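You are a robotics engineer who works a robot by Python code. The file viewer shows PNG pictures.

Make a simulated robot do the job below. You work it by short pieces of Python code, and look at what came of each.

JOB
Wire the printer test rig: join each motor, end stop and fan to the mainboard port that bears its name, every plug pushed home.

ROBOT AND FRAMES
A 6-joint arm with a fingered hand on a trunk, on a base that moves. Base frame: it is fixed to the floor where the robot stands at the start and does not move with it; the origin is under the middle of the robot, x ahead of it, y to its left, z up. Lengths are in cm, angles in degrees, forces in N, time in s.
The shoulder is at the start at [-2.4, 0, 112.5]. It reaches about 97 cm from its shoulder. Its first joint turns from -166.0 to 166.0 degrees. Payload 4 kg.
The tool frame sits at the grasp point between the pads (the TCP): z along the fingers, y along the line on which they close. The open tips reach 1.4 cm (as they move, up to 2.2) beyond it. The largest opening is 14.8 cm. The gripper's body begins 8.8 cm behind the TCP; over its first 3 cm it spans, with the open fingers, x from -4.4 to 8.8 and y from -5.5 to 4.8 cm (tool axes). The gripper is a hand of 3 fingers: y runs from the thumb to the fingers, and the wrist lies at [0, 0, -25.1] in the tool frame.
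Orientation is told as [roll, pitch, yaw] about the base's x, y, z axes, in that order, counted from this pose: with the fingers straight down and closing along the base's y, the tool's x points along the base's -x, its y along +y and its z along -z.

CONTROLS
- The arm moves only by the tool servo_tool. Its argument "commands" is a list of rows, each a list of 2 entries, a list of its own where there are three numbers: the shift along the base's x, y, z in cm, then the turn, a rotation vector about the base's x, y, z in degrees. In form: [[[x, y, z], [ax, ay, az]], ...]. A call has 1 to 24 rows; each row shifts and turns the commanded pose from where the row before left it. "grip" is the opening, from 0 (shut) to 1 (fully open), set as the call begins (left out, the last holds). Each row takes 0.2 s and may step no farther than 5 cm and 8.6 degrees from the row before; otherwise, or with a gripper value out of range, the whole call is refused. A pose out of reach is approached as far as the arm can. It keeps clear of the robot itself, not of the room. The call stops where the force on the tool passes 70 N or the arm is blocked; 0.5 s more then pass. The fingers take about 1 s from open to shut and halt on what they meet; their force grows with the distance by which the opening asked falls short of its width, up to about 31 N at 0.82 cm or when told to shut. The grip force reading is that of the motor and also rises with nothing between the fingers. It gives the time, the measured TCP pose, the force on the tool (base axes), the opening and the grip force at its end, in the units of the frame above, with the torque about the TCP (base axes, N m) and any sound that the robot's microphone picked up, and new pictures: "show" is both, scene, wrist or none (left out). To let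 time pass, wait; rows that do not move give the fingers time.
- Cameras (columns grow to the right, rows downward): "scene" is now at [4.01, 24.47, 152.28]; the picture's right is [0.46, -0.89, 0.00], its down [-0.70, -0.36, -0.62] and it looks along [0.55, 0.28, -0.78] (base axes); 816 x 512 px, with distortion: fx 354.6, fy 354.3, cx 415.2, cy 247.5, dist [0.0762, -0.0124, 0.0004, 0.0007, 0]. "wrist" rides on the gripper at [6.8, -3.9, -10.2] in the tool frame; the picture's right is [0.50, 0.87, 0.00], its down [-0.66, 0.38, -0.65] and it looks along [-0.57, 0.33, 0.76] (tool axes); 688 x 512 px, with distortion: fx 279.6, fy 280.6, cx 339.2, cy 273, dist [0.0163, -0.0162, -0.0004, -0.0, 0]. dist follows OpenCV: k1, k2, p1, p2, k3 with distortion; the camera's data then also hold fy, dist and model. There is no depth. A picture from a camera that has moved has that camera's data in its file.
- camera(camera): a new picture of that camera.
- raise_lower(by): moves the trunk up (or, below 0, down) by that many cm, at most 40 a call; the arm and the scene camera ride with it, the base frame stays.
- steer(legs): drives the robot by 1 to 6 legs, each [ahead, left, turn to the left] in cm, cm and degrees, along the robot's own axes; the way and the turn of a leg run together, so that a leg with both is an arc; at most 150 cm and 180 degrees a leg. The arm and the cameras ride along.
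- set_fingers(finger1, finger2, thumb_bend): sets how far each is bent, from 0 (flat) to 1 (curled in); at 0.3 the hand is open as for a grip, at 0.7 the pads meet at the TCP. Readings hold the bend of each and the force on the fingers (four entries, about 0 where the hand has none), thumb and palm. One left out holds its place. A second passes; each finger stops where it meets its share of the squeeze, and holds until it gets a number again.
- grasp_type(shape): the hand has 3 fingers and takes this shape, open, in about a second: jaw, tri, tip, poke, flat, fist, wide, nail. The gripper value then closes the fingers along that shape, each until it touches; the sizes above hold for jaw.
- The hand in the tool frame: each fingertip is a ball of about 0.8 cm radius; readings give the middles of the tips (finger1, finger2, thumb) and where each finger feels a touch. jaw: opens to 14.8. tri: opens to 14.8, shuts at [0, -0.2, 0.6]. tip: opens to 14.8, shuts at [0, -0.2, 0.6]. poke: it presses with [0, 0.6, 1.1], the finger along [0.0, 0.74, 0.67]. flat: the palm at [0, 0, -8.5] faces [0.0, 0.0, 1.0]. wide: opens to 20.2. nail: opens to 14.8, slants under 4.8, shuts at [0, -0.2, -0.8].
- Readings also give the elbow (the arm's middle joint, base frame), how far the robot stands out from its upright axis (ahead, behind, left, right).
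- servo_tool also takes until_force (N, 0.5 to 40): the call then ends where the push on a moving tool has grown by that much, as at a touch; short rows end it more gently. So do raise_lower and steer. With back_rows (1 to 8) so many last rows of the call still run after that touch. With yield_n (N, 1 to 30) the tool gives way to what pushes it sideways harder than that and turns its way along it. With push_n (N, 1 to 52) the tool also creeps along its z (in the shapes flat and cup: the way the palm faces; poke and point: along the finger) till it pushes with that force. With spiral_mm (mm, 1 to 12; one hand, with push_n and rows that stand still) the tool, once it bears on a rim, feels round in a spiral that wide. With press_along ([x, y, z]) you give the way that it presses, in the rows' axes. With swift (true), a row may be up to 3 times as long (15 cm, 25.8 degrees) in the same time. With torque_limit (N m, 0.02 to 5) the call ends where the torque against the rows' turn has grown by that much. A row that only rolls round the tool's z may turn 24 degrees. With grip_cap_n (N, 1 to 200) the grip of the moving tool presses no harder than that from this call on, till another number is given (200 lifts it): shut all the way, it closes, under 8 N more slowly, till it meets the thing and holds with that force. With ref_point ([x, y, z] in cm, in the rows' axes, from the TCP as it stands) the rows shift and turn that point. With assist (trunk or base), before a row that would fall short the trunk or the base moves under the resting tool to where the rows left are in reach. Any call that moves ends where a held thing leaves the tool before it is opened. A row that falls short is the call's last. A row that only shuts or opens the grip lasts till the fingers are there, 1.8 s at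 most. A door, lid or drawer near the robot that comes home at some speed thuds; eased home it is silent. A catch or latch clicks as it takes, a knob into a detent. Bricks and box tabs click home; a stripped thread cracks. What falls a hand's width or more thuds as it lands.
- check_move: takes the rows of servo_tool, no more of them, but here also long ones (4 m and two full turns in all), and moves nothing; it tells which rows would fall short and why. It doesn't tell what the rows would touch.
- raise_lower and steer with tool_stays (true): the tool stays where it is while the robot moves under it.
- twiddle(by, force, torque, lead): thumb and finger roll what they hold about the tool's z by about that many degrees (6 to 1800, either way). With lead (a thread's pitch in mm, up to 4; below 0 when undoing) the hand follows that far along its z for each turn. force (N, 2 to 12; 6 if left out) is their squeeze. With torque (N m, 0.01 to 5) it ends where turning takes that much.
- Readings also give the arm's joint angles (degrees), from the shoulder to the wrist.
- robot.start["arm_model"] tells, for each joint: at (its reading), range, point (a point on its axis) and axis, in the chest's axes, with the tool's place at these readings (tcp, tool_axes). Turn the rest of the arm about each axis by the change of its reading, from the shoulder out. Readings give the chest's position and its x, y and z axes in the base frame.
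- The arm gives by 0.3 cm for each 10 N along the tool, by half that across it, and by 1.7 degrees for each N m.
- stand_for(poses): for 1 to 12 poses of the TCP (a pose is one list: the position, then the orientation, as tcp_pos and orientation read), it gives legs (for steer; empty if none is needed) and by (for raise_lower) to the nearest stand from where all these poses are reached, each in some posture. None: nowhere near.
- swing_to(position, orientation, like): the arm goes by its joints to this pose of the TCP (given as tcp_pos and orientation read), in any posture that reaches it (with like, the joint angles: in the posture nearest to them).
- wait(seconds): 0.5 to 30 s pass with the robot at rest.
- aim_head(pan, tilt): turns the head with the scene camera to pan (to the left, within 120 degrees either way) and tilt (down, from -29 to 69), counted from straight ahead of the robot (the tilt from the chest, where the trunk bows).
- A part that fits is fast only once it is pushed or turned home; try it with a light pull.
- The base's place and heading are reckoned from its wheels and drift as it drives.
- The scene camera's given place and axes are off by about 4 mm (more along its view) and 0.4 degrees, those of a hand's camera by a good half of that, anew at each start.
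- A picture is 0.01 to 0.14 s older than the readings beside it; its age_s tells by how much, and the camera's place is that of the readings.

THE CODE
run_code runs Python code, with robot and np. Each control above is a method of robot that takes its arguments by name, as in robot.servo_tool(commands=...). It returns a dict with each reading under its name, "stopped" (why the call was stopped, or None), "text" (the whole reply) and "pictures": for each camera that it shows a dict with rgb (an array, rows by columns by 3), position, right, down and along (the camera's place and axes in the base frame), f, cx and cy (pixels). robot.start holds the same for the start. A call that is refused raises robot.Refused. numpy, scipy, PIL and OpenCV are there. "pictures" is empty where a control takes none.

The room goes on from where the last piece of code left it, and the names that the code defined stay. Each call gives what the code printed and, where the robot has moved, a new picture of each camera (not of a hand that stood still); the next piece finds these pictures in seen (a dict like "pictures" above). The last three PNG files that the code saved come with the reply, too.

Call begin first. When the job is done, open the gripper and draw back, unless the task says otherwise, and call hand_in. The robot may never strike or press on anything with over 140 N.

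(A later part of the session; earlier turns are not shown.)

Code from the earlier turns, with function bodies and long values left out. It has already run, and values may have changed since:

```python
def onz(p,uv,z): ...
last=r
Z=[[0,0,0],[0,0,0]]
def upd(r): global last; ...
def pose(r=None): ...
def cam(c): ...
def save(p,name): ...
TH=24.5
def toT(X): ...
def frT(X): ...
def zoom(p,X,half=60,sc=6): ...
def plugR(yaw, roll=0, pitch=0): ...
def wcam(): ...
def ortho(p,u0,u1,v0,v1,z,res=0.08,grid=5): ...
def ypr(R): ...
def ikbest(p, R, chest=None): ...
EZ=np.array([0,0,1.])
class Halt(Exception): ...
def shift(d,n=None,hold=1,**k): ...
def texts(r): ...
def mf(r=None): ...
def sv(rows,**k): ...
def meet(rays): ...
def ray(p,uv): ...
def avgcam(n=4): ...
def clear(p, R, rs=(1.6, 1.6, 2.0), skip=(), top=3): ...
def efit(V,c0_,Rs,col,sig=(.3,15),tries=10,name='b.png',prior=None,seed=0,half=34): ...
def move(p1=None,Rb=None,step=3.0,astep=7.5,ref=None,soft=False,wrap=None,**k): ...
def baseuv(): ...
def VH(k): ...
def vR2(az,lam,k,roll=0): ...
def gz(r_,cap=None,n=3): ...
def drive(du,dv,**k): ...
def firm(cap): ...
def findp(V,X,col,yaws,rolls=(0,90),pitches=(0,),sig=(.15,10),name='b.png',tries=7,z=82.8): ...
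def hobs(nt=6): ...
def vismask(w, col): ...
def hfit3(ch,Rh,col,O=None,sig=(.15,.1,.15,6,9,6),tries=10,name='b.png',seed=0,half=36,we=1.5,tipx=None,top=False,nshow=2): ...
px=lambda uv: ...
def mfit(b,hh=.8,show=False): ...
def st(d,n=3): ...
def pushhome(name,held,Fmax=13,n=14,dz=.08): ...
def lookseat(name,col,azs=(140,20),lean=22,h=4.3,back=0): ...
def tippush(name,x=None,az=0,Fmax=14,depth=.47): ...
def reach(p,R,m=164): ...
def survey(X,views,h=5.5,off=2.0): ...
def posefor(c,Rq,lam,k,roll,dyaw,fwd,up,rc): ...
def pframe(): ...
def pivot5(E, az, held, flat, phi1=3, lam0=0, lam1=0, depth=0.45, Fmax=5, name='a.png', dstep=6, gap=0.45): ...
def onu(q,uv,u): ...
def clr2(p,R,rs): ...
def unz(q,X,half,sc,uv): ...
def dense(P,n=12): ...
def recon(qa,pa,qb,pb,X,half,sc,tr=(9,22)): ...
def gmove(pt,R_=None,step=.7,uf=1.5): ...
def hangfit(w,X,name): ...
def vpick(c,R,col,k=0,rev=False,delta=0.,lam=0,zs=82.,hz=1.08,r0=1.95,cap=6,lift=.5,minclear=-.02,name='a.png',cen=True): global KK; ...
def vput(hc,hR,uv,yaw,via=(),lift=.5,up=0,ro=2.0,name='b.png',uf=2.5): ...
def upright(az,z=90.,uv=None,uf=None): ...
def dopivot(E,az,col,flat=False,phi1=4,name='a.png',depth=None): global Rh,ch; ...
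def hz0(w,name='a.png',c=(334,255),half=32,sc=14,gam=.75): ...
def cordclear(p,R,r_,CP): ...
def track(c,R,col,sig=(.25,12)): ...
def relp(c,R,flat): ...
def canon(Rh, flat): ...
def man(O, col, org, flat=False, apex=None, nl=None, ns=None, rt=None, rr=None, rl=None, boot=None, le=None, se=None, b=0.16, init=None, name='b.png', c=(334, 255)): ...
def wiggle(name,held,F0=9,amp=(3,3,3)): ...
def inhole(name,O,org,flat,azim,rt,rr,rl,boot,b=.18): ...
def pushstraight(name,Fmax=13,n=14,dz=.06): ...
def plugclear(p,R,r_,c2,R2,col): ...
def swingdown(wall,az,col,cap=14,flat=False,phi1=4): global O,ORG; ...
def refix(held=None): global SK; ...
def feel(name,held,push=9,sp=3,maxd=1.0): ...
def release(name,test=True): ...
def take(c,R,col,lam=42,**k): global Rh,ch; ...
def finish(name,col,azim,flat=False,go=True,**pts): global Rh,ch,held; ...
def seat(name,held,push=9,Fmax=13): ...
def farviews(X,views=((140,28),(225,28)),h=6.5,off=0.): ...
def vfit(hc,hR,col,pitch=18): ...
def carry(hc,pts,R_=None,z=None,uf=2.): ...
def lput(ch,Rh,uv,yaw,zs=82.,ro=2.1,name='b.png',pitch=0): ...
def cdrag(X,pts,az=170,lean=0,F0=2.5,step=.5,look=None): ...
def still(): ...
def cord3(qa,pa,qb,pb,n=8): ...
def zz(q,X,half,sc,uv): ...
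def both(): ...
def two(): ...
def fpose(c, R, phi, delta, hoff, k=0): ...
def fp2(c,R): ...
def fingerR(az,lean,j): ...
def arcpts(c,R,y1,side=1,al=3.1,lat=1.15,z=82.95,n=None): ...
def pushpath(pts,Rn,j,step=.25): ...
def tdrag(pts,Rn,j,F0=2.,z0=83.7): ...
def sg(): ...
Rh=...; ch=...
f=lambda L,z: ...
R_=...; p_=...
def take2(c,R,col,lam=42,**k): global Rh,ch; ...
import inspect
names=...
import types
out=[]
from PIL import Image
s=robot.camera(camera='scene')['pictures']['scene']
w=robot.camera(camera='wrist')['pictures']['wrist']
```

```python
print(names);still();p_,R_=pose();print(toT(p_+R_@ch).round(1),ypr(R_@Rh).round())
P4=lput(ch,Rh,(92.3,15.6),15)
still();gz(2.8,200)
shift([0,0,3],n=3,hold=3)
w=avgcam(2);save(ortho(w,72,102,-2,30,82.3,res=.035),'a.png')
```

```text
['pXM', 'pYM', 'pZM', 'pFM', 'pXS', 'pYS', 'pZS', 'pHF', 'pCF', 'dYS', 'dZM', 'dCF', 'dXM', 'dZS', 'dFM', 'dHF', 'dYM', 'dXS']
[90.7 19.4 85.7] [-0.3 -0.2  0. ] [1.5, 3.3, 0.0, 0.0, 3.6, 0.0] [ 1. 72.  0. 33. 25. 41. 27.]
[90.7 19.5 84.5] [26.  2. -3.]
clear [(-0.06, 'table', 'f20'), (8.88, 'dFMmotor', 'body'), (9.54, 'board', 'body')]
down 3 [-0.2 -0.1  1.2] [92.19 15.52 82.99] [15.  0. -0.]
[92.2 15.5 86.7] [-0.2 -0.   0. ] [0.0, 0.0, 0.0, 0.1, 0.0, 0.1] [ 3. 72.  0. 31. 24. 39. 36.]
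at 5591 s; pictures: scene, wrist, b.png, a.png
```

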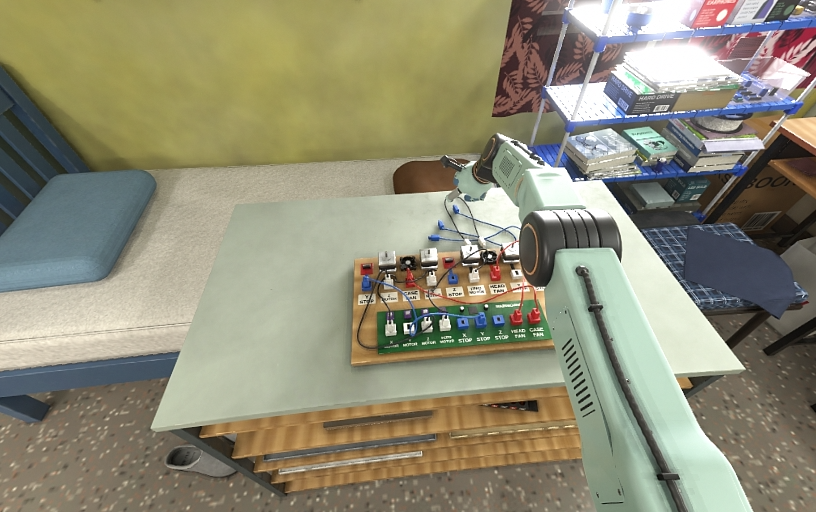

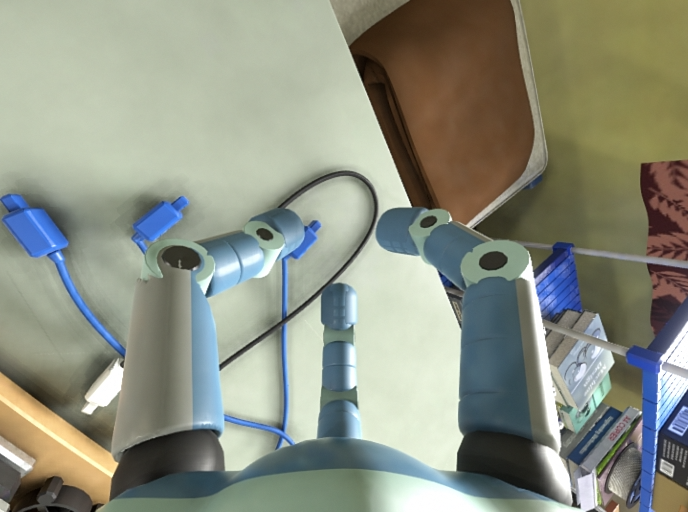

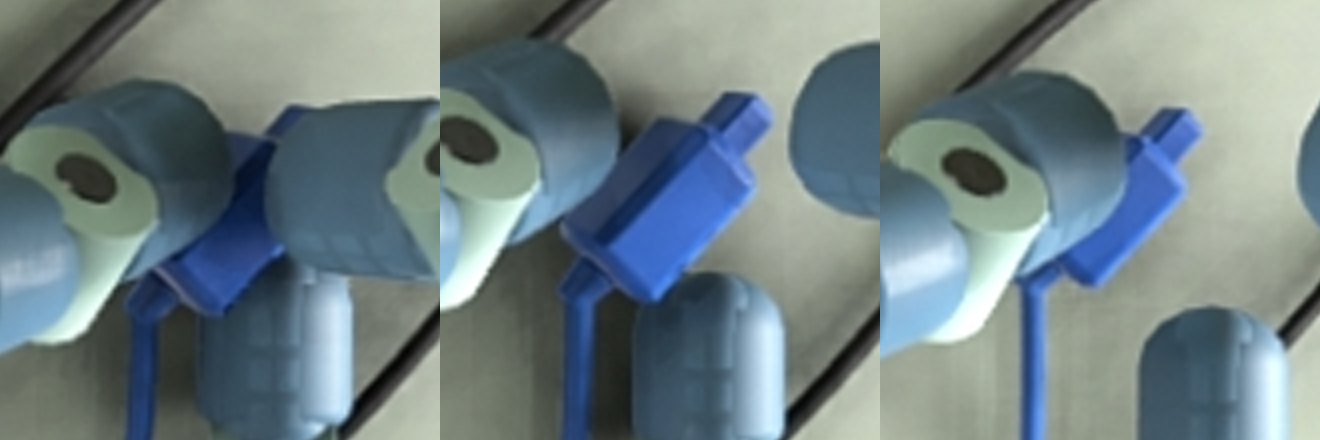

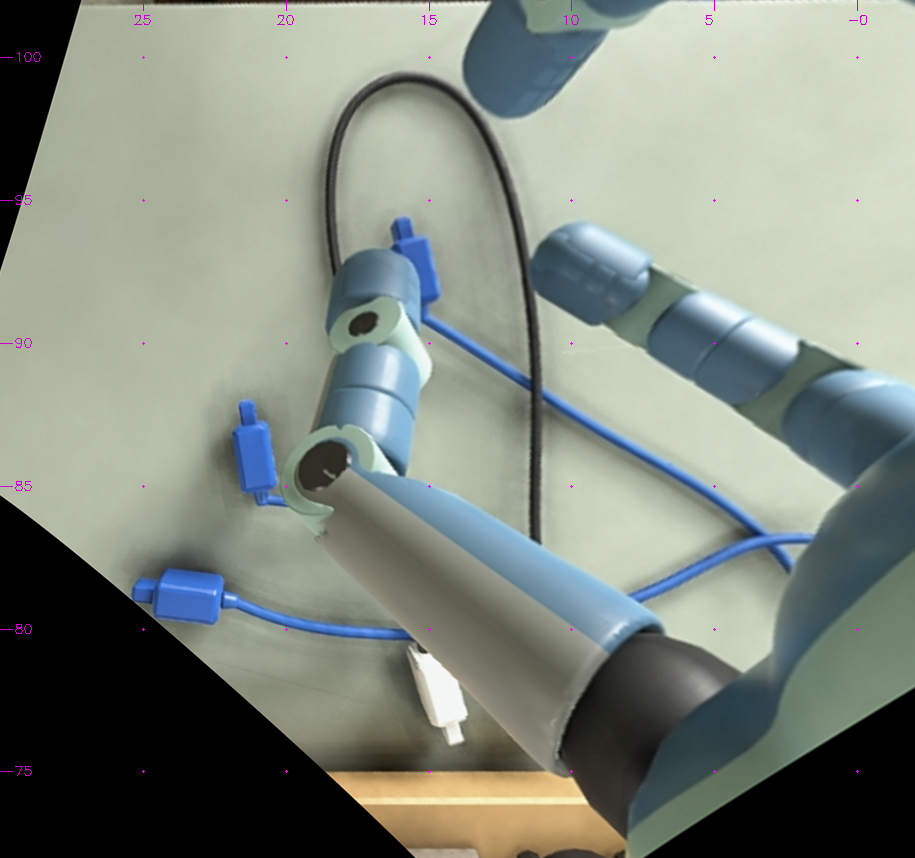

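```python
shift([0,0,3],n=2)
X=frT([78.2,14.7,82.8])
V=farviews(X,views=((140,24),(215,24)),h=9,off=0.)
c,R=findp(V,X,'white',(195,),rolls=(0,))
save(np.hstack([ortho(q,72,96,-6,28,82.3,res=.04) for q in V]),'a.png');still()
```

```text
efit [(-127, [78.37, 14.85, 82.83], [-164.0, -1.0, 3.0]), (-127, [78.37, 14.85, 82.83], [-164.0, -0.0, 2.0]), (-127, [78.38, 14.86, 82.85], [-164.0, 1.0, 2.0])]
[78.  14.9 92. ] [ 0.1 -0.2 -0.2] [0.0, 0.0, 0.0, 0.0, 0.0, 0.1] [   5.   45.    0.   74.   26.   37. -118.]
at 5598 s; pictures: scene, wrist, b.png, a.png
```

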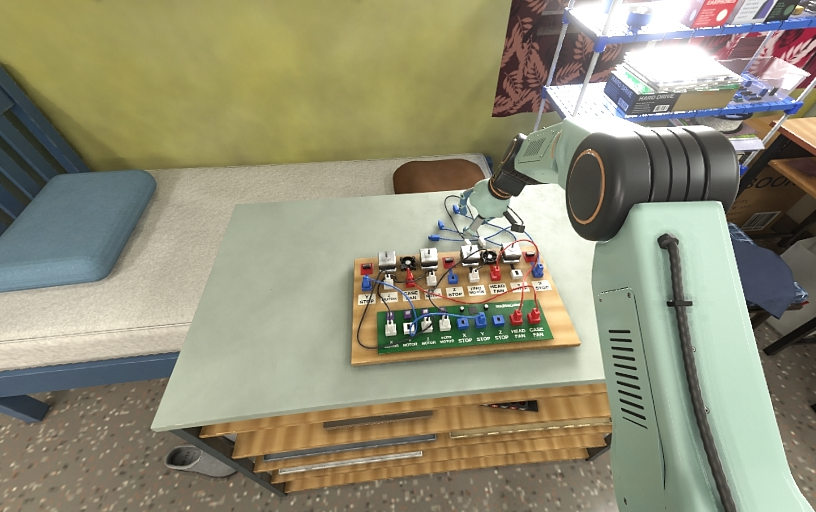

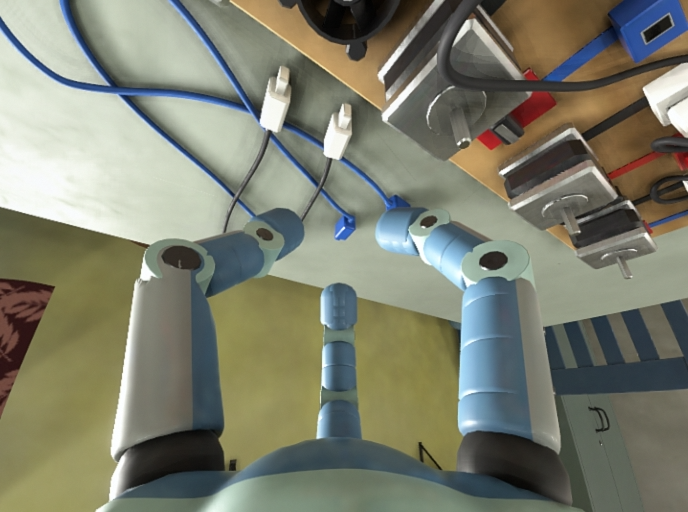

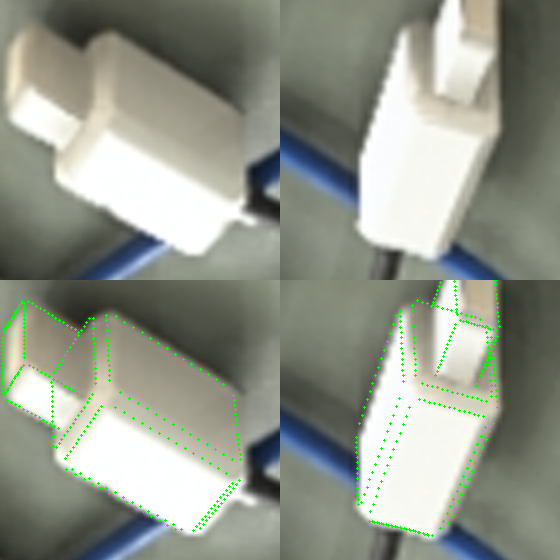

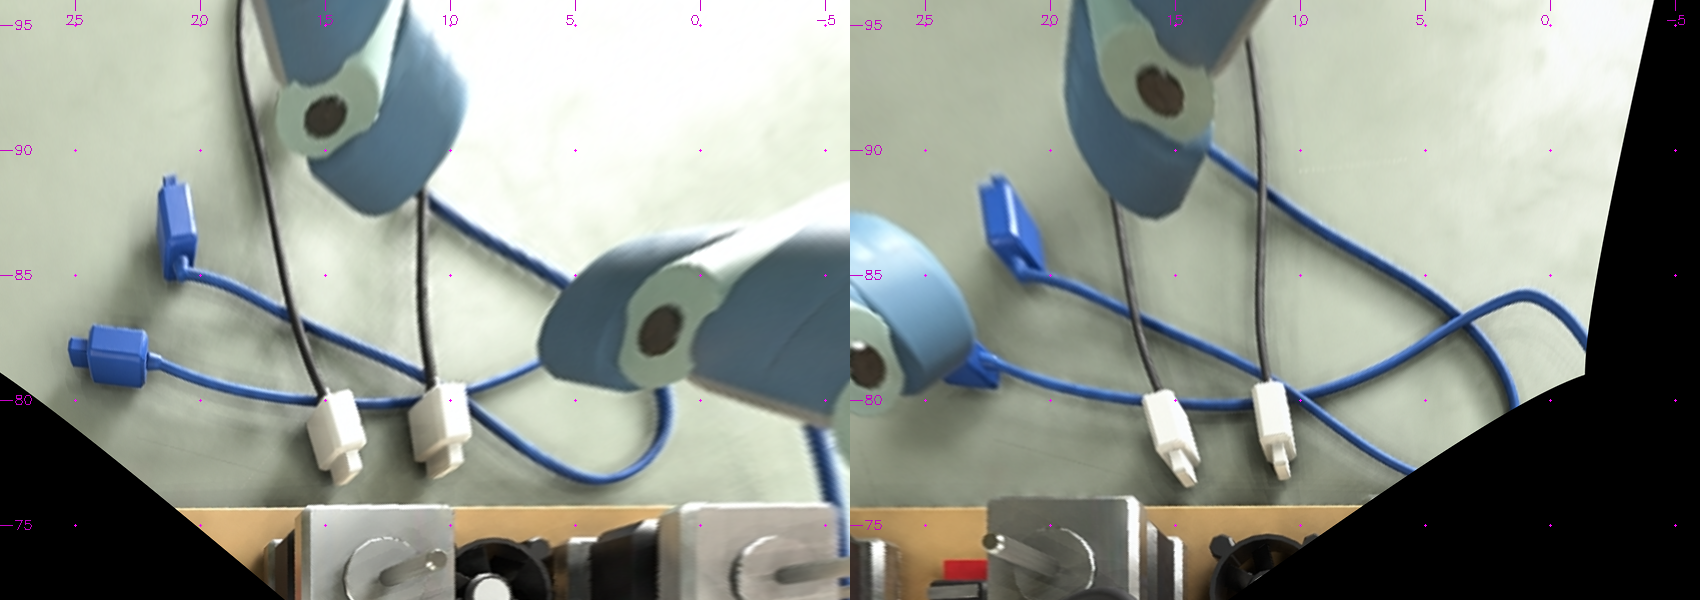

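```python
import linecache
Wl=(c,R)
def hist(pat,n=6,ctx=False):
    L=[]
    for k,v in linecache.cache.items():
        if k.startswith('code'):
            for ln in v[2]:
                if pat in ln and not ln.startswith('def '): L.append((int(k[4:]),ln.strip()[:420]))
    for x in sorted(L)[-n:]: print(x)
hist('vpick(',10);hist('hangfit(',3)
```

```text
(407, "hc,hR=vpick(cB,RB,'white',k=0,delta=-.3,lam=-10,hz=1.2)")
(408, "hc,hR=vpick(cB,RB,'white',k=0,delta=-.45,lam=-1,hz=1.2)")
(454, "hc,hR=vpick(c1,R1,'white',k=0,rev=True,delta=-.4,lam=4,hz=1.1,r0=1.9,lift=.6)")
(579, "hist('vpick(',10);hist('hangfit(',3)")
(502, "c_,R_=hangfit(w,Xh2[0]-[0,0,1.3],'a.png');c_,R_=hangfit(s,Xh2[0]-[0,0,1.3],'b.png')")
(504, "c_,R_=hangfit(w,Xh,'a.png')")
(579, "hist('vpick(',10);hist('hangfit(',3)")
at 5598 s; pictures: none, as the robot has not moved
```

```python
c,R=Wl
Wr=efit(V,frT([78.7,11,82.8]),[plugR(TH+183)],'white',sig=(.3,10),tries=6,name='b.png',half=28)
yw=ypr(R)[0];n=plugR(TH+yw)[:,0]
for lam in (0,8,16,22,28,34):
    Rg=vR2(yw,lam,0);K_=-VH(0)[:,0]*.95+EZ*.55;P=c+n*(.42+.275*np.cos(np.radians(lam)));P[2]=83.1
    print(lam,ikbest(P-Rg@K_,Rg),clear(P-Rg@K_,Rg,(1.9,)*3),plugclear(P-Rg@K_,Rg,1.9,*Wr,'white'),plugclear(P-Rg@K_,Rg,1.9,c,R,'white'))
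```

```text
efit [(-124, [78.7, 10.9, 82.83], [-171.0, -1.0, -3.0]), (-124, [78.68, 10.9, 82.81], [-171.0, -2.0, -4.0]), (-116, [78.67, 10.86, 82.9], [-172.0, 2.0, 2.0])]
0 (array([-1., 70.,  0., 33., -0., 70., 45.]), True) [(0.08, 'board', 'th3'), (0.1, 'table', 'f10'), (0.51, 'dFMmotor', 'th7')] (-0.12, 14) (0.1, 24)
8 (array([ 0., 60.,  0., 53.,  3., 51., 42.]), True) [(-0.15, 'dFMmotor', 'th7'), (-0.14, 'board', 'th3'), (0.1, 'table', 'f20')] (-0.18, 14) (0.1, 24)
16 (array([ 1., 55.,  0., 66.,  8., 36., 37.]), True) [(-0.73, 'dFMmotor', 'th7'), (-0.36, 'board', 'th3'), (0.1, 'table', 'f20')] (-0.24, 14) (0.1, 24)
22 (array([ 2., 52.,  0., 74., 15., 26., 30.]), True) [(-1.04, 'dFMmotor', 'th7'), (-0.53, 'board', 'th3'), (0.1, 'table', 'f20')] (-0.3, 15) (0.1, 24)
28 (array([ 2., 50.,  0., 81., 31., 17., 15.]), True) [(-1.14, 'dFMmotor', 'th7'), (-0.69, 'board', 'th3'), (-0.33, 'dFMshaft', 'th10')] (-0.35, 15) (0.1, 24)
34 (array([  3.,  49.,   0.,  86.,  67.,  12., -22.]), True) [(-1.22, 'dFMmotor', 'th7'), (-0.84, 'board', 'th3'), (-0.65, 'dFMshaft', 'th10')] (-0.38, 15) (0.1, 24)
at 5598 s; pictures: b.png
```

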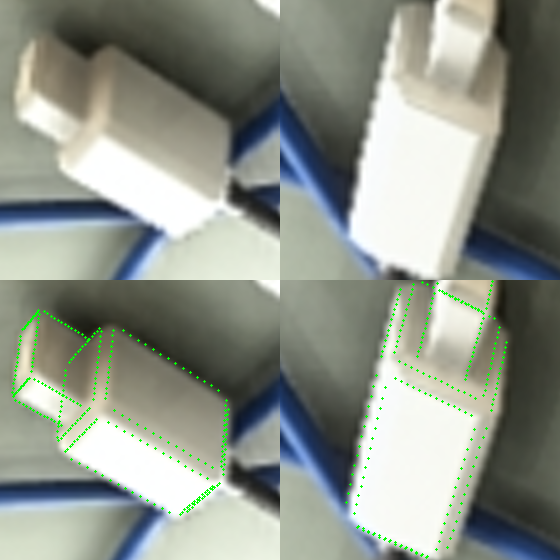

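```python
hc,hR=vpick(*Wl,'white',k=0,rev=True,delta=-.35,lam=1,hz=1.15,r0=1.85,lift=.6)
ch,Rh=vfit(hc,hR,'white');still()
```

```text
clear [(0.16, 'board', 'th3'), (0.19, 'table', 'f20'), (0.5, 'dFMmotor', 'th7')]
recen [0.18 0.1 ] -0.7 -40.4
at [-0.12 -0.03  0.2 ] [ 0.2 -0.1  1.8]
tips [[1.76, -0.06, 0.61], [-0.55, 1.16, 0.6], [-0.71, -1.13, 0.61]] touch [[1.04, 0.13, 0.44], [-0.66, 0.64, 0.61], [-0.74, -0.53, 0.54]] ff [3.3, 5.4, 5.7] gf 6.3 F [-0.1  0.1  1.1]
tips [[1.76, -0.06, 0.61], [-0.55, 1.16, 0.6], [-0.71, -1.13, 0.61]] touch [[1.09, 0.13, 0.47], [-0.59, 0.54, 0.69], [-0.62, -0.55, 0.7]] ff [3.5, 5.5, 5.5] gf 5.8 F [-0.4 -0.3  0.1]
-44.8 {'c': [-0.28, 0.07, 0.81], 'phi': -117.4, 'yaw': 2.2, 'roll': -6.1}
-44.5 {'c': [-0.29, 0.08, 0.82], 'phi': -117.5, 'yaw': 2.0, 'roll': -6.2}
-41.1 {'c': [-0.25, 0.05, 0.85], 'phi': -113.7, 'yaw': 2.5, 'roll': 2.9}
pinch in plug [[0.38, 1.08, -0.05], [0.42, -1.21, 0.11]]
in table [-161.  -26.    5.]
[78.8 15.  84.5] [-0.5  0.2  0.3] [3.6, 5.3, 0.1, 0.0, 5.5, 0.0] [-0. 68.  0. 35.  0. 68. 44.]
at 5613 s; pictures: scene, wrist, a.png, c.png
```

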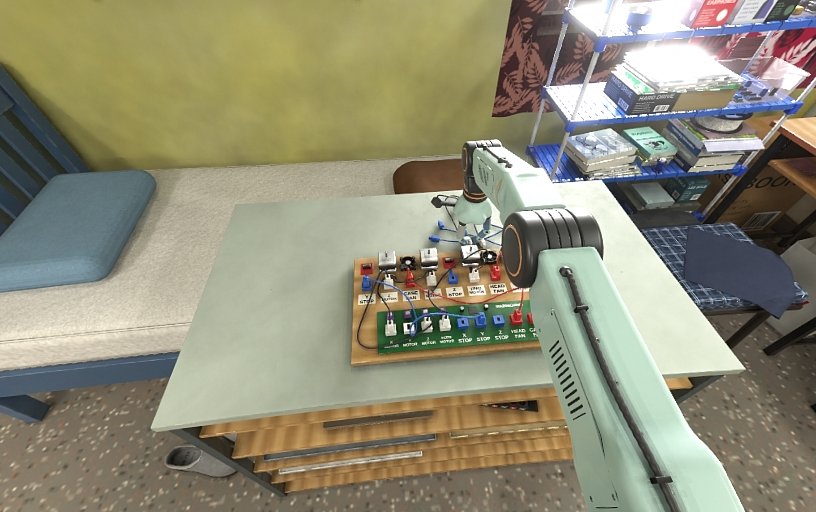

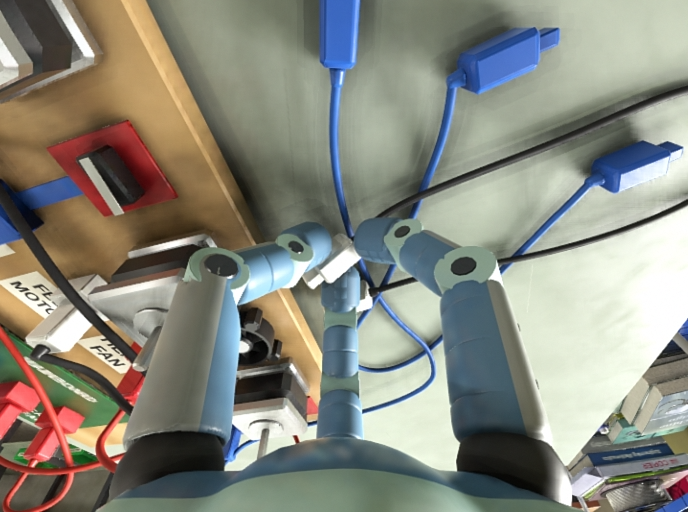

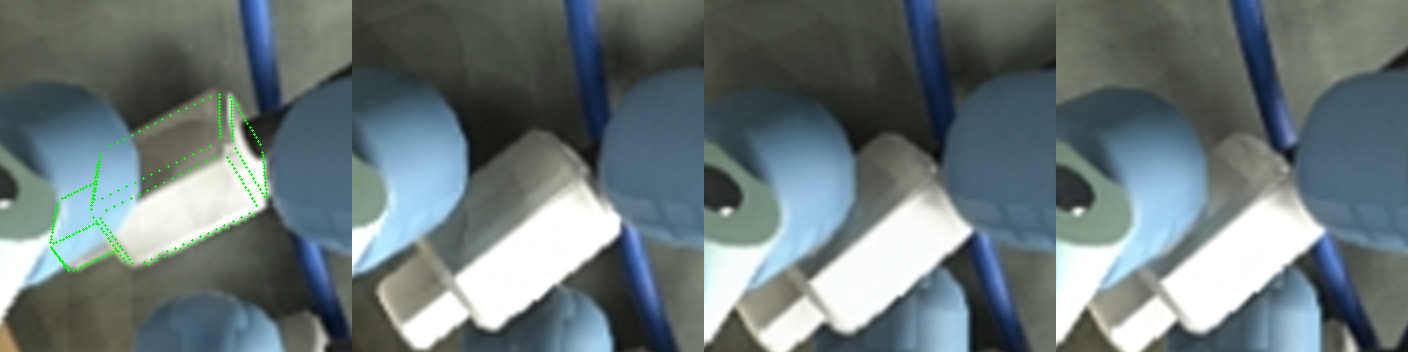

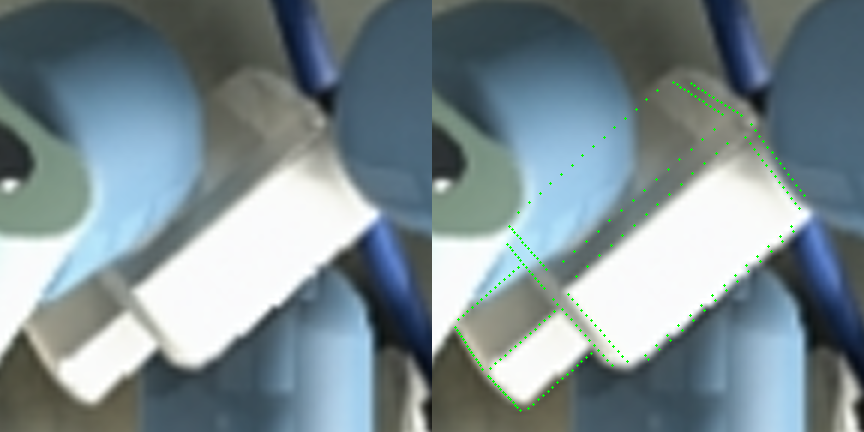

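```python
print(last['trunk travel left (down, up)'],last['chest position'],baseuv())
for lam in (0,15,30):
    Rg=vR2(196,lam,0);print(lam,[(pt,ikbest(frT(pt)-Rg@ch,Rg)[1],ikbest(frT(pt)-Rg@ch,Rg)[0][[3,5]].tolist()) for pt in ((78,11,100),(77,11,115),(75,11,128),(75,-20,128))])
g=[]
def cmove(pt,R_=None,uf=1.5,step=1.):
    R_=pose()[1] if R_ is None else R_
    ok=move(frT(pt)-R_@ch,R_,step=step,astep=4,wrap=0,ref=ch,soft=True,until_force=uf);sv([Z]*3);print(pt,ok,mf().round(1),last['finger forces'],texts(last))
    if not ok: raise Halt('stopped %s'%last['stopped'])
cmove((79.3,14.5,87));cmove((79.3,12,92));cmove((79,10,98),vR2(196,8,0))
```

```text
[-27.5, 4.2] [-1.73, 14.62, 112.99] [ 9.68 14.02]
0 [((78, 11, 100), True, [23.0, 89.0]), ((77, 11, 115), False, [12.0, 103.0]), ((75, 11, 128), False, [9.0, 115.0]), ((75, -20, 128), False, [9.0, 110.0])]
15 [((78, 11, 100), True, [62.0, 55.0]), ((77, 11, 115), True, [46.0, 75.0]), ((75, 11, 128), False, [26.0, 95.0]), ((75, -20, 128), False, [24.0, 94.0])]
30 [((78, 11, 100), True, [82.0, 31.0]), ((77, 11, 115), True, [72.0, 49.0]), ((75, 11, 128), True, [55.0, 68.0]), ((75, -20, 128), False, [18.0, 89.0])]
(79.3, 14.5, 87) True [ 0.  -0.1  0.1] [3.9, 5.4, 0.1, 0.1, 5.7, 0.1] []
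(79.3, 12, 92) True [-0.3 -0.3  0.1] [3.9, 5.4, 0.1, 0.1, 5.6, 0.0] []
(79, 10, 98) True [-0.3 -0.3  0. ] [3.8, 5.4, 0.0, 0.1, 5.7, 0.1] []
at 5622 s; pictures: scene, wrist
```

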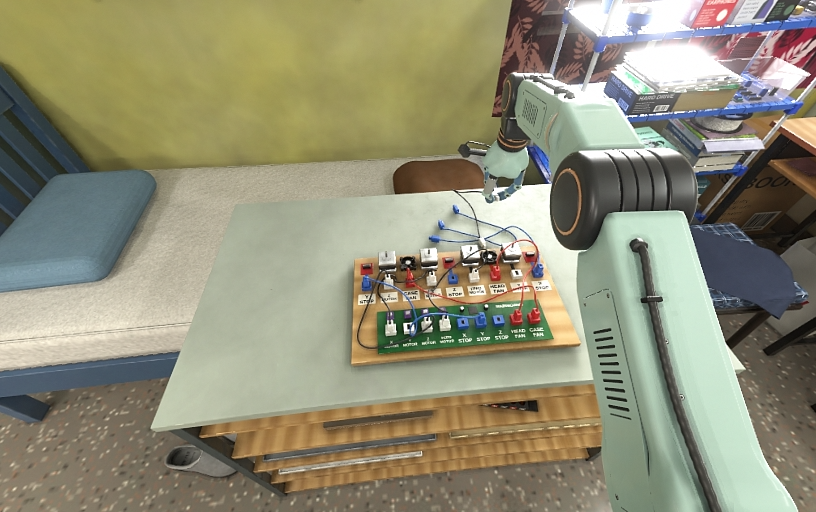

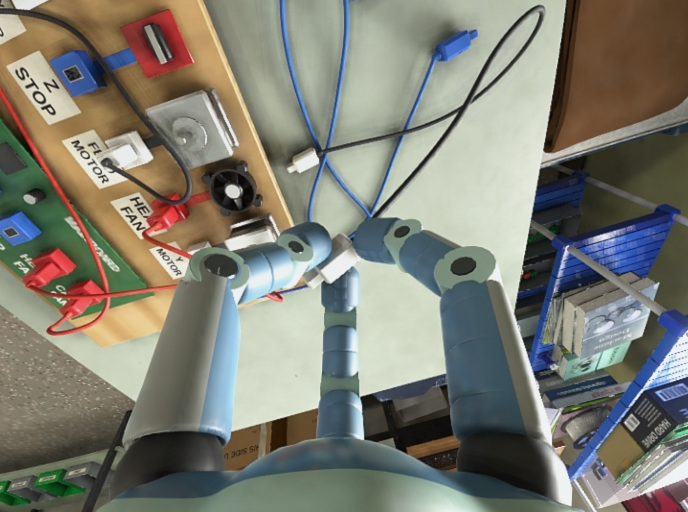

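```python
def both2(X,half=70,sc=3): 
    w=wcam();g.append(np.vstack([zoom(w,X,half,sc)[0],zoom(cam('scene'),X,half,sc)[0]]))
g=[];Xg=frT([81,11,86])
cmove((78,10,106),vR2(196,16,0));both2(Xg)
cmove((77,10,113),vR2(196,24,0));both2(Xg)
cmove((76,10,119),vR2(196,30,0));both2(Xg)
save(np.hstack(g),'a.png')
```

```text
(78, 10, 106) True [-0.  -0.1 -0.1] [3.7, 5.4, 0.0, 0.1, 5.5, 0.0] []
(77, 10, 113) True [ 0.3 -0.  -0.2] [3.8, 5.4, 0.1, 0.0, 5.5, 0.0] []
(76, 10, 119) True [-0.1  0.2 -0.3] [3.7, 5.4, 0.0, 0.0, 5.4, 0.1] []
at 5634 s; pictures: scene, wrist, a.png
```

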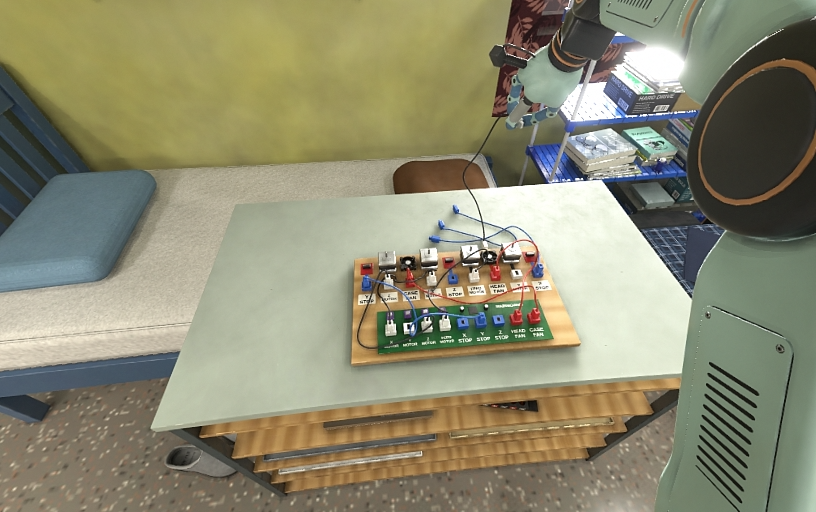

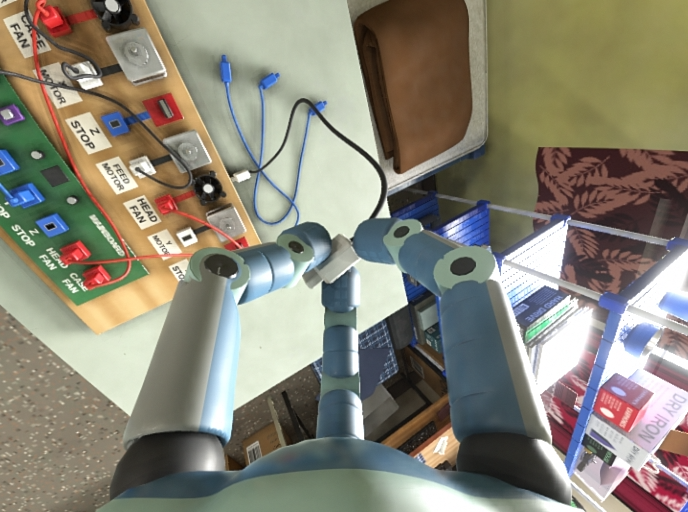

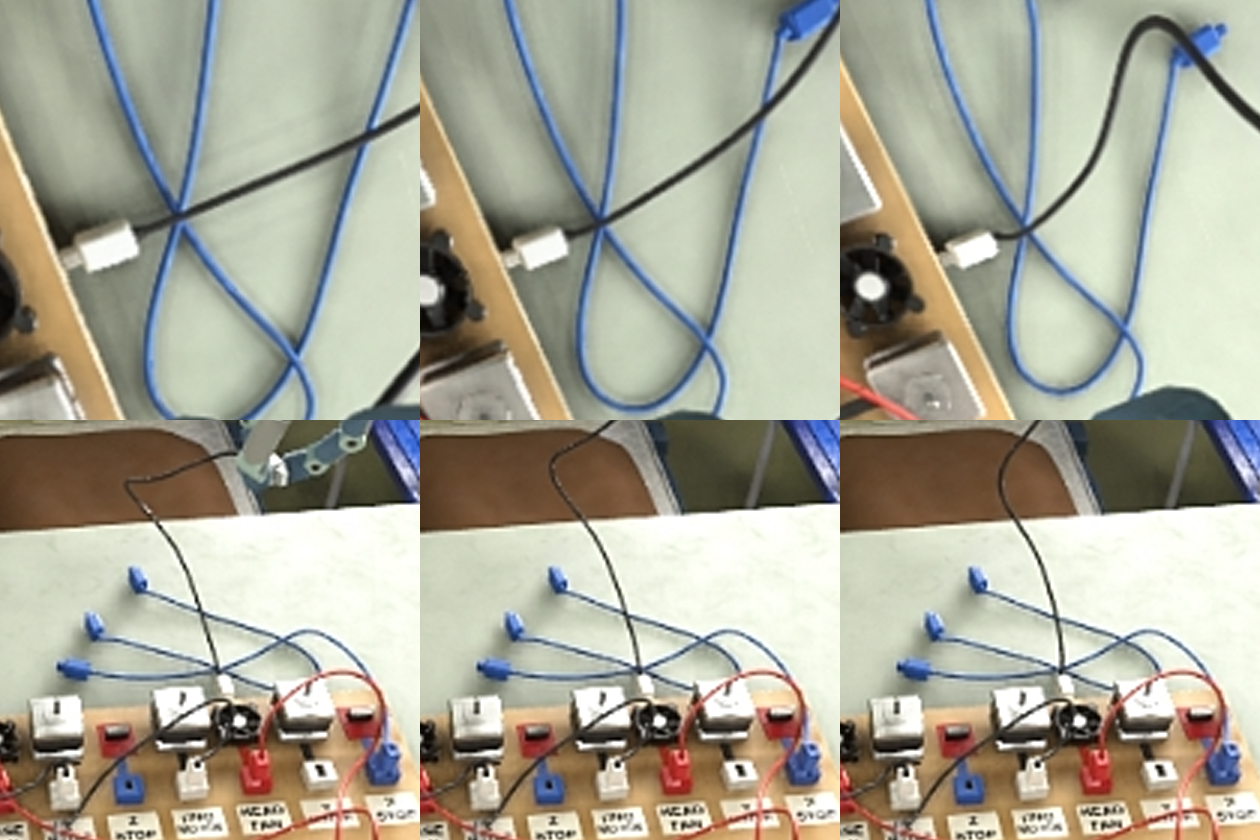

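```python
g=[];Xg=frT([80,11,86])
cmove((77,10,123),vR2(196,34,0));both2(Xg,50,4)
upd(robot.raise_lower(by=4.));still();both2(Xg,50,4)
p_,R_=pose();print(toT(p_+R_@ch).round(1))
cmove((77,10,130),vR2(196,34,0));robot.wait(seconds=2);both2(Xg,50,4)
save(np.hstack(g),'a.png')
```

```text
(77, 10, 123) True [ 0.1  0.1 -0.4] [3.7, 5.4, 0.0, 0.0, 5.6, 0.0] []
[ 76.8  10.  127.8] [-0.1 -0.1 -0.1] [3.7, 5.3, 0.1, 0.0, 5.5, 0.0] [ 9. 22.  0. 70. 17. 53. 29.]
[ 77.1  10.  127. ]
(77, 10, 130) True [-0.3 -0.3 -0.3] [3.6, 5.4, 0.1, 0.0, 5.5, 0.1] []
at 5643 s; pictures: scene, wrist, a.png
```

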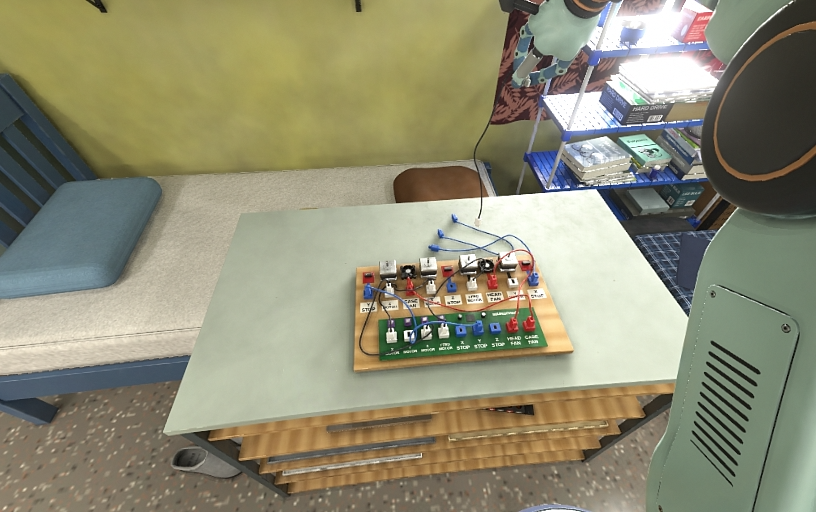

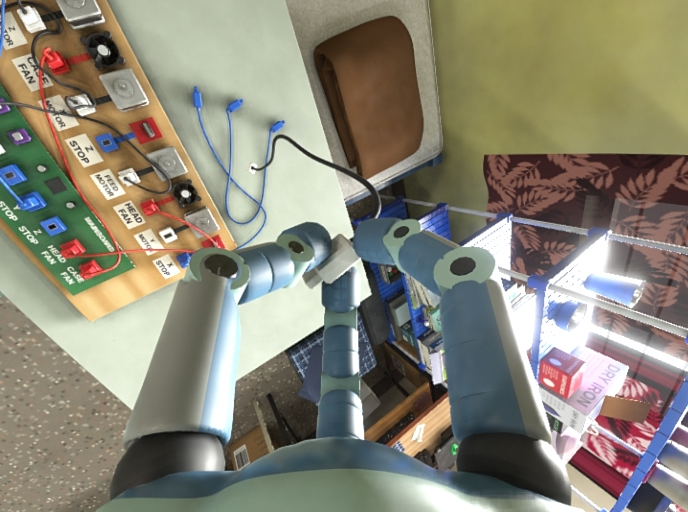

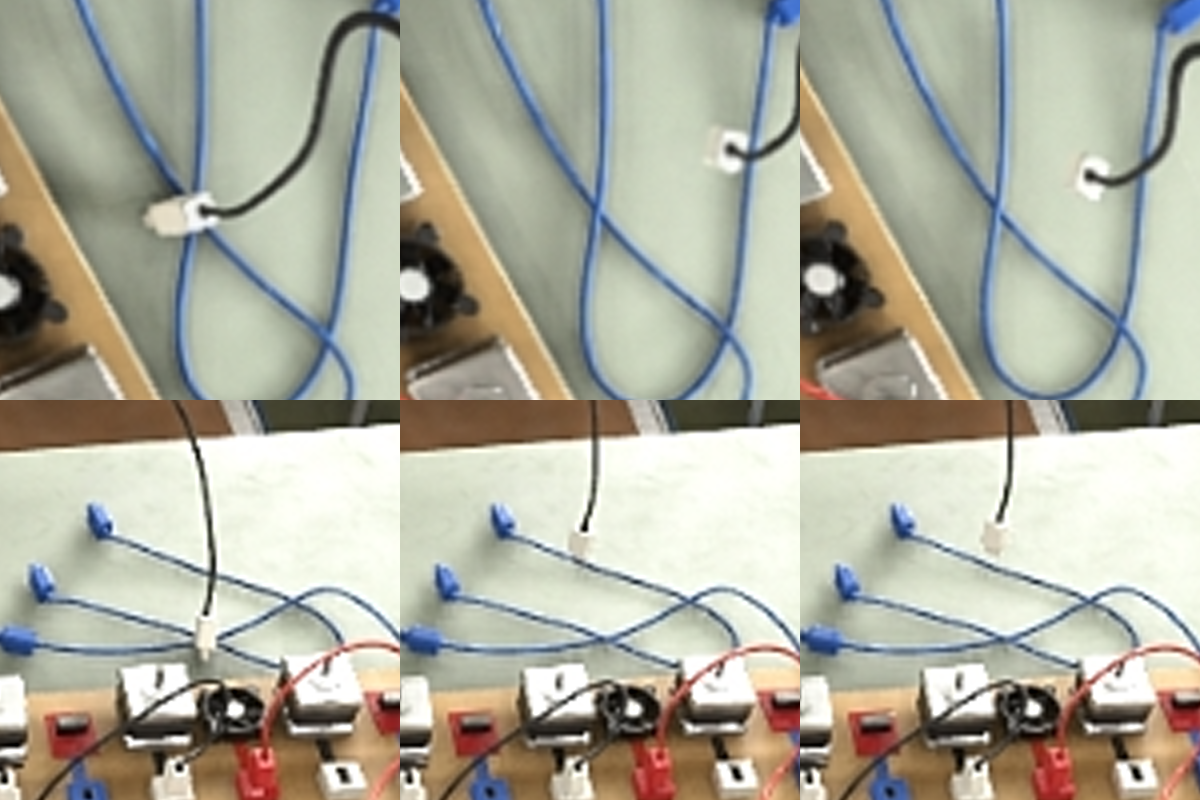

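```python
upd(robot.wait(seconds=3));w=avgcam(3);s=cam('scene')
Xh=meet([ray(w,[253.5,168]),ray(s,[478,223])]);Xh=Xh[0] if isinstance(Xh,tuple) else Xh;print(toT(Xh).round(1))
c_,R_=hangfit(w,Xh,'a.png');c_,R_=hangfit(s,Xh,'b.png')
```

```text
[83.8 10.9 88.3]
efit [(-4, [84.05, 10.82, 88.42], [176.0, 82.0, 11.0]), (-4, [84.05, 10.82, 88.42], [175.0, 81.0, 11.0]), (-3, [84.13, 10.82, 88.3], [164.0, 82.0, 4.0])]
n [-0.14  0.01 -0.99] h [-0.95  0.27  0.14] h az 164.0
Traceback (most recent call last):
  File "code586", line 3, in <module>
    c_,R_=hangfit(w,Xh,'a.png');c_,R_=hangfit(s,Xh,'b.png')
                                      ~~~~~~~^^^^^^^^^^^^^^
  File "code397", line 4, in hangfit
    c,R=efit([w],X,Rs,'white',sig=(.25,12),tries=10,name=name,half=20)
        ~~~~^^^^^^^^^^^^^^^^^^^^^^^^^^^^^^^^^^^^^^^^^^^^^^^^^^^^^^^^^^
  File "code243", line 11, in efit
    m=fingermask(q)
  File "code50", line 9, in fingermask
    for az,t in zip((30,150,-90),p['tips']):
                                 ~^^^^^^^^
KeyError: 'tips'
at 5646 s; pictures: scene, wrist, a.png
```

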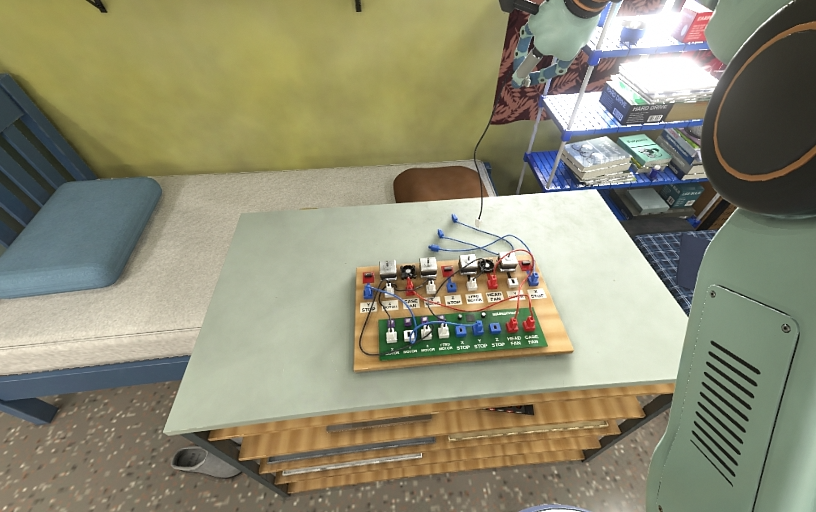

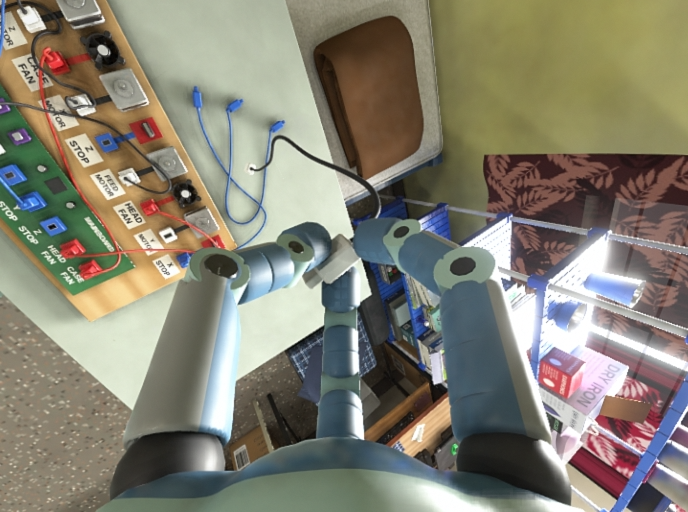

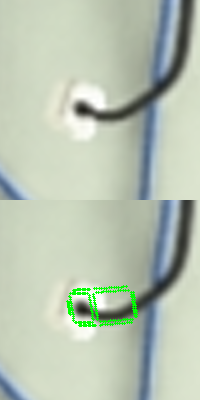

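```python
cmove((77,10,131.5),vR2(196,34,0))
drive(0,-22);print(baseuv());still()
cmove((75,-21,129),vR2(180,34,0));upd(robot.aim_head(pan=-10,tilt=45));upd(robot.wait(seconds=4))
w=avgcam(3);s=cam('scene');Xh=frT([82,-21,86.5])
save(np.hstack([zoom(w,Xh,25,12)[0],zoom(s,Xh,25,12)[0]]),'a.png')
```

```text
(77, 10, 131.5) True [-0.   0.1  0.1] [3.7, 5.4, 0.1, 0.0, 5.5, 0.0] []
base [10.12 -7.62] 25.5 None
[10.12 -7.62]
[ 77.2 -10.6 132.4] [ 0.  -0.3  0. ] [3.6, 5.4, 0.0, 0.0, 5.5, 0.0] [ 9. 23.  0. 61. 16. 61. 32.]
(75, -21, 129) True [-0.4  0.  -0.1] [3.5, 5.4, 0.0, 0.1, 5.5, 0.1] []
at 5662 s; pictures: scene, wrist, a.png
```

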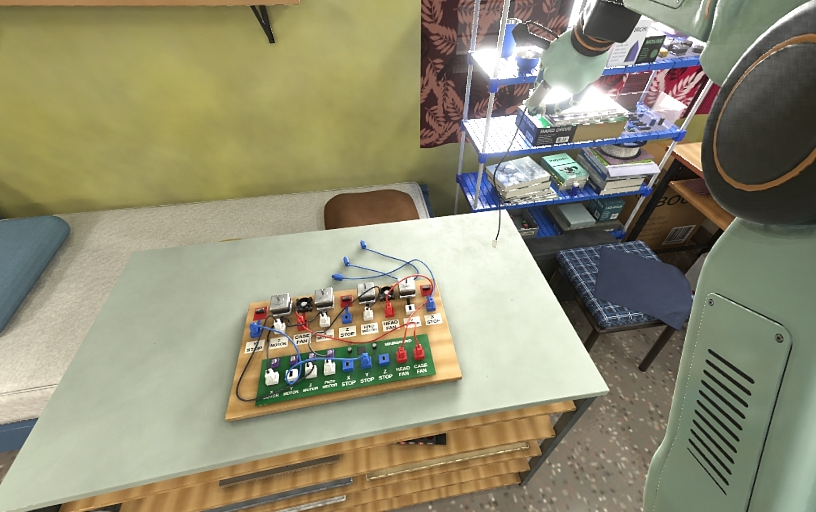

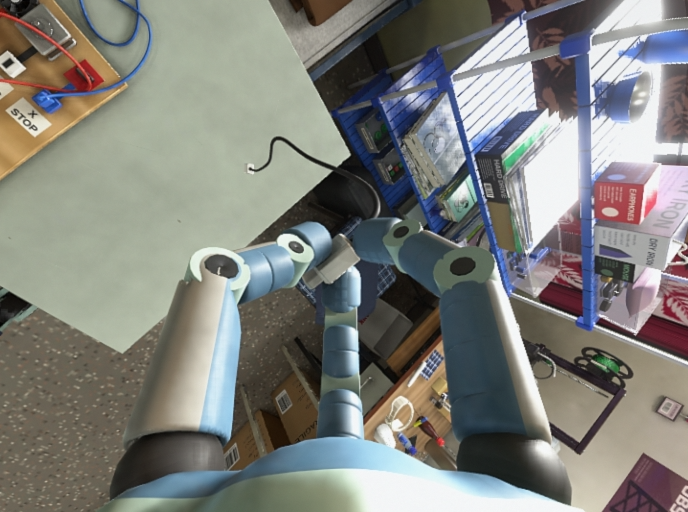

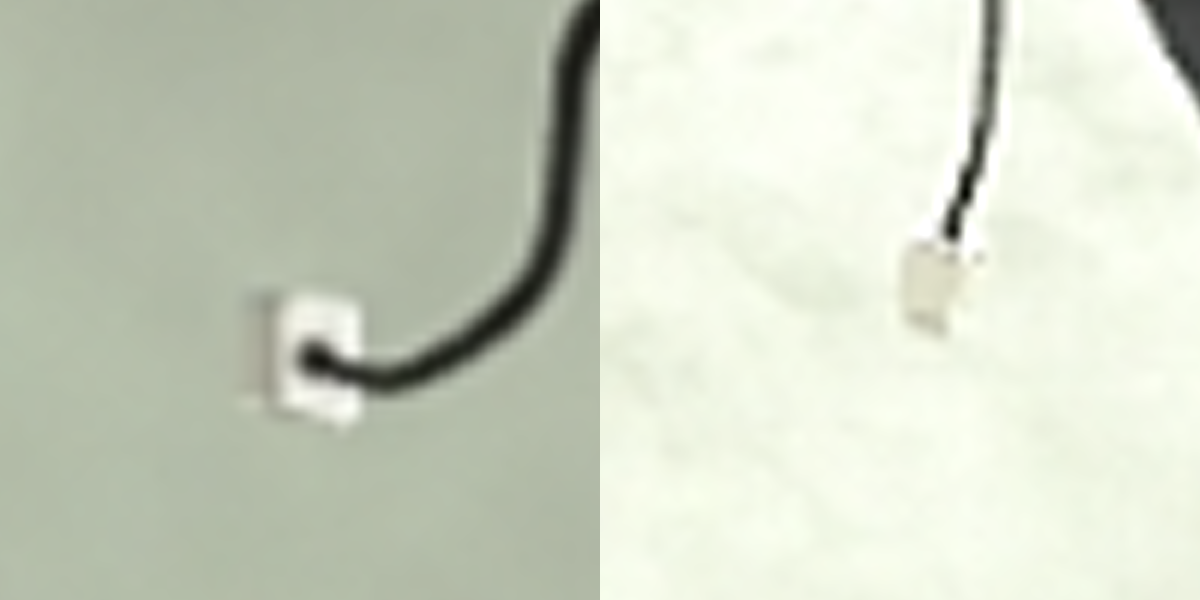

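```python
Xr=meet([ray(w,zz(w,Xh,25,12,(315,358))),ray(s,zz(s,Xh,25,12,(350,243)))]);Xr=Xr[0] if isinstance(Xr,tuple) else Xr;print(toT(Xr).round(1))
Q_=[toT(onz(w,zz(w,Xh,25,12,q),Xr[2])) for q in ((278,293),(360,305),(360,428),(276,408))]
for a,b in zip(Q_,Q_[1:]+Q_[:1]): d=(b-a)[:2];print(np.linalg.norm(d).round(2),np.degrees(np.arctan2(d[1],d[0])).round())
save(ortho(w,78,86,-25,-17,Xr[2],res=.015,grid=2),'a.png');print(toT(w['position']).round(1))
```

```text
[ 81.1 -21.   89.6]
1.11 -43.0
1.63 -131.0
1.16 131.0
1.5 47.0
[ 72.7 -13.5 140.9]
at 5662 s; pictures: a.png
```

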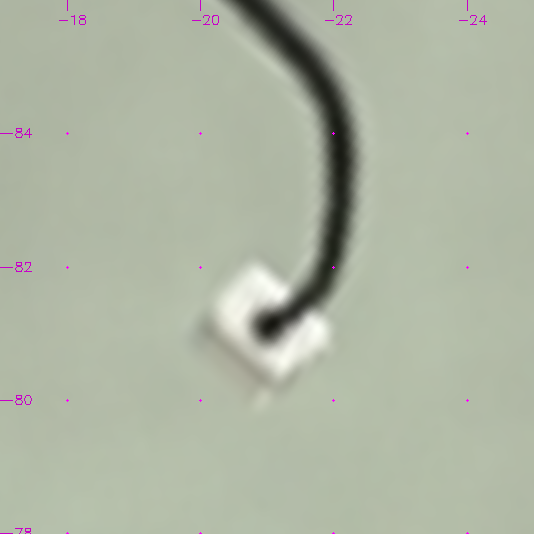

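```python
cmove((79.5,-8,128),vR2(166,34,0));upd(robot.wait(seconds=3));cmove((79.5,-8,125.8),step=.4);upd(robot.wait(seconds=2))
w=avgcam(3);s=cam('scene');Xh=frT([85.4,-9.5,85.])
save(np.hstack([zoom(w,Xh,25,12)[0],zoom(s,Xh,25,12)[0]]),'a.png')
```

```text
(79.5, -8, 128) True [-0.7  0.3 -0.3] [3.3, 5.4, 0.0, 0.0, 5.4, 0.1] []
(79.5, -8, 125.8) True [-0.2 -0.1  0. ] [3.2, 5.3, 0.1, 0.0, 5.5, 0.1] []
at 5676 s; pictures: scene, wrist, a.png
```

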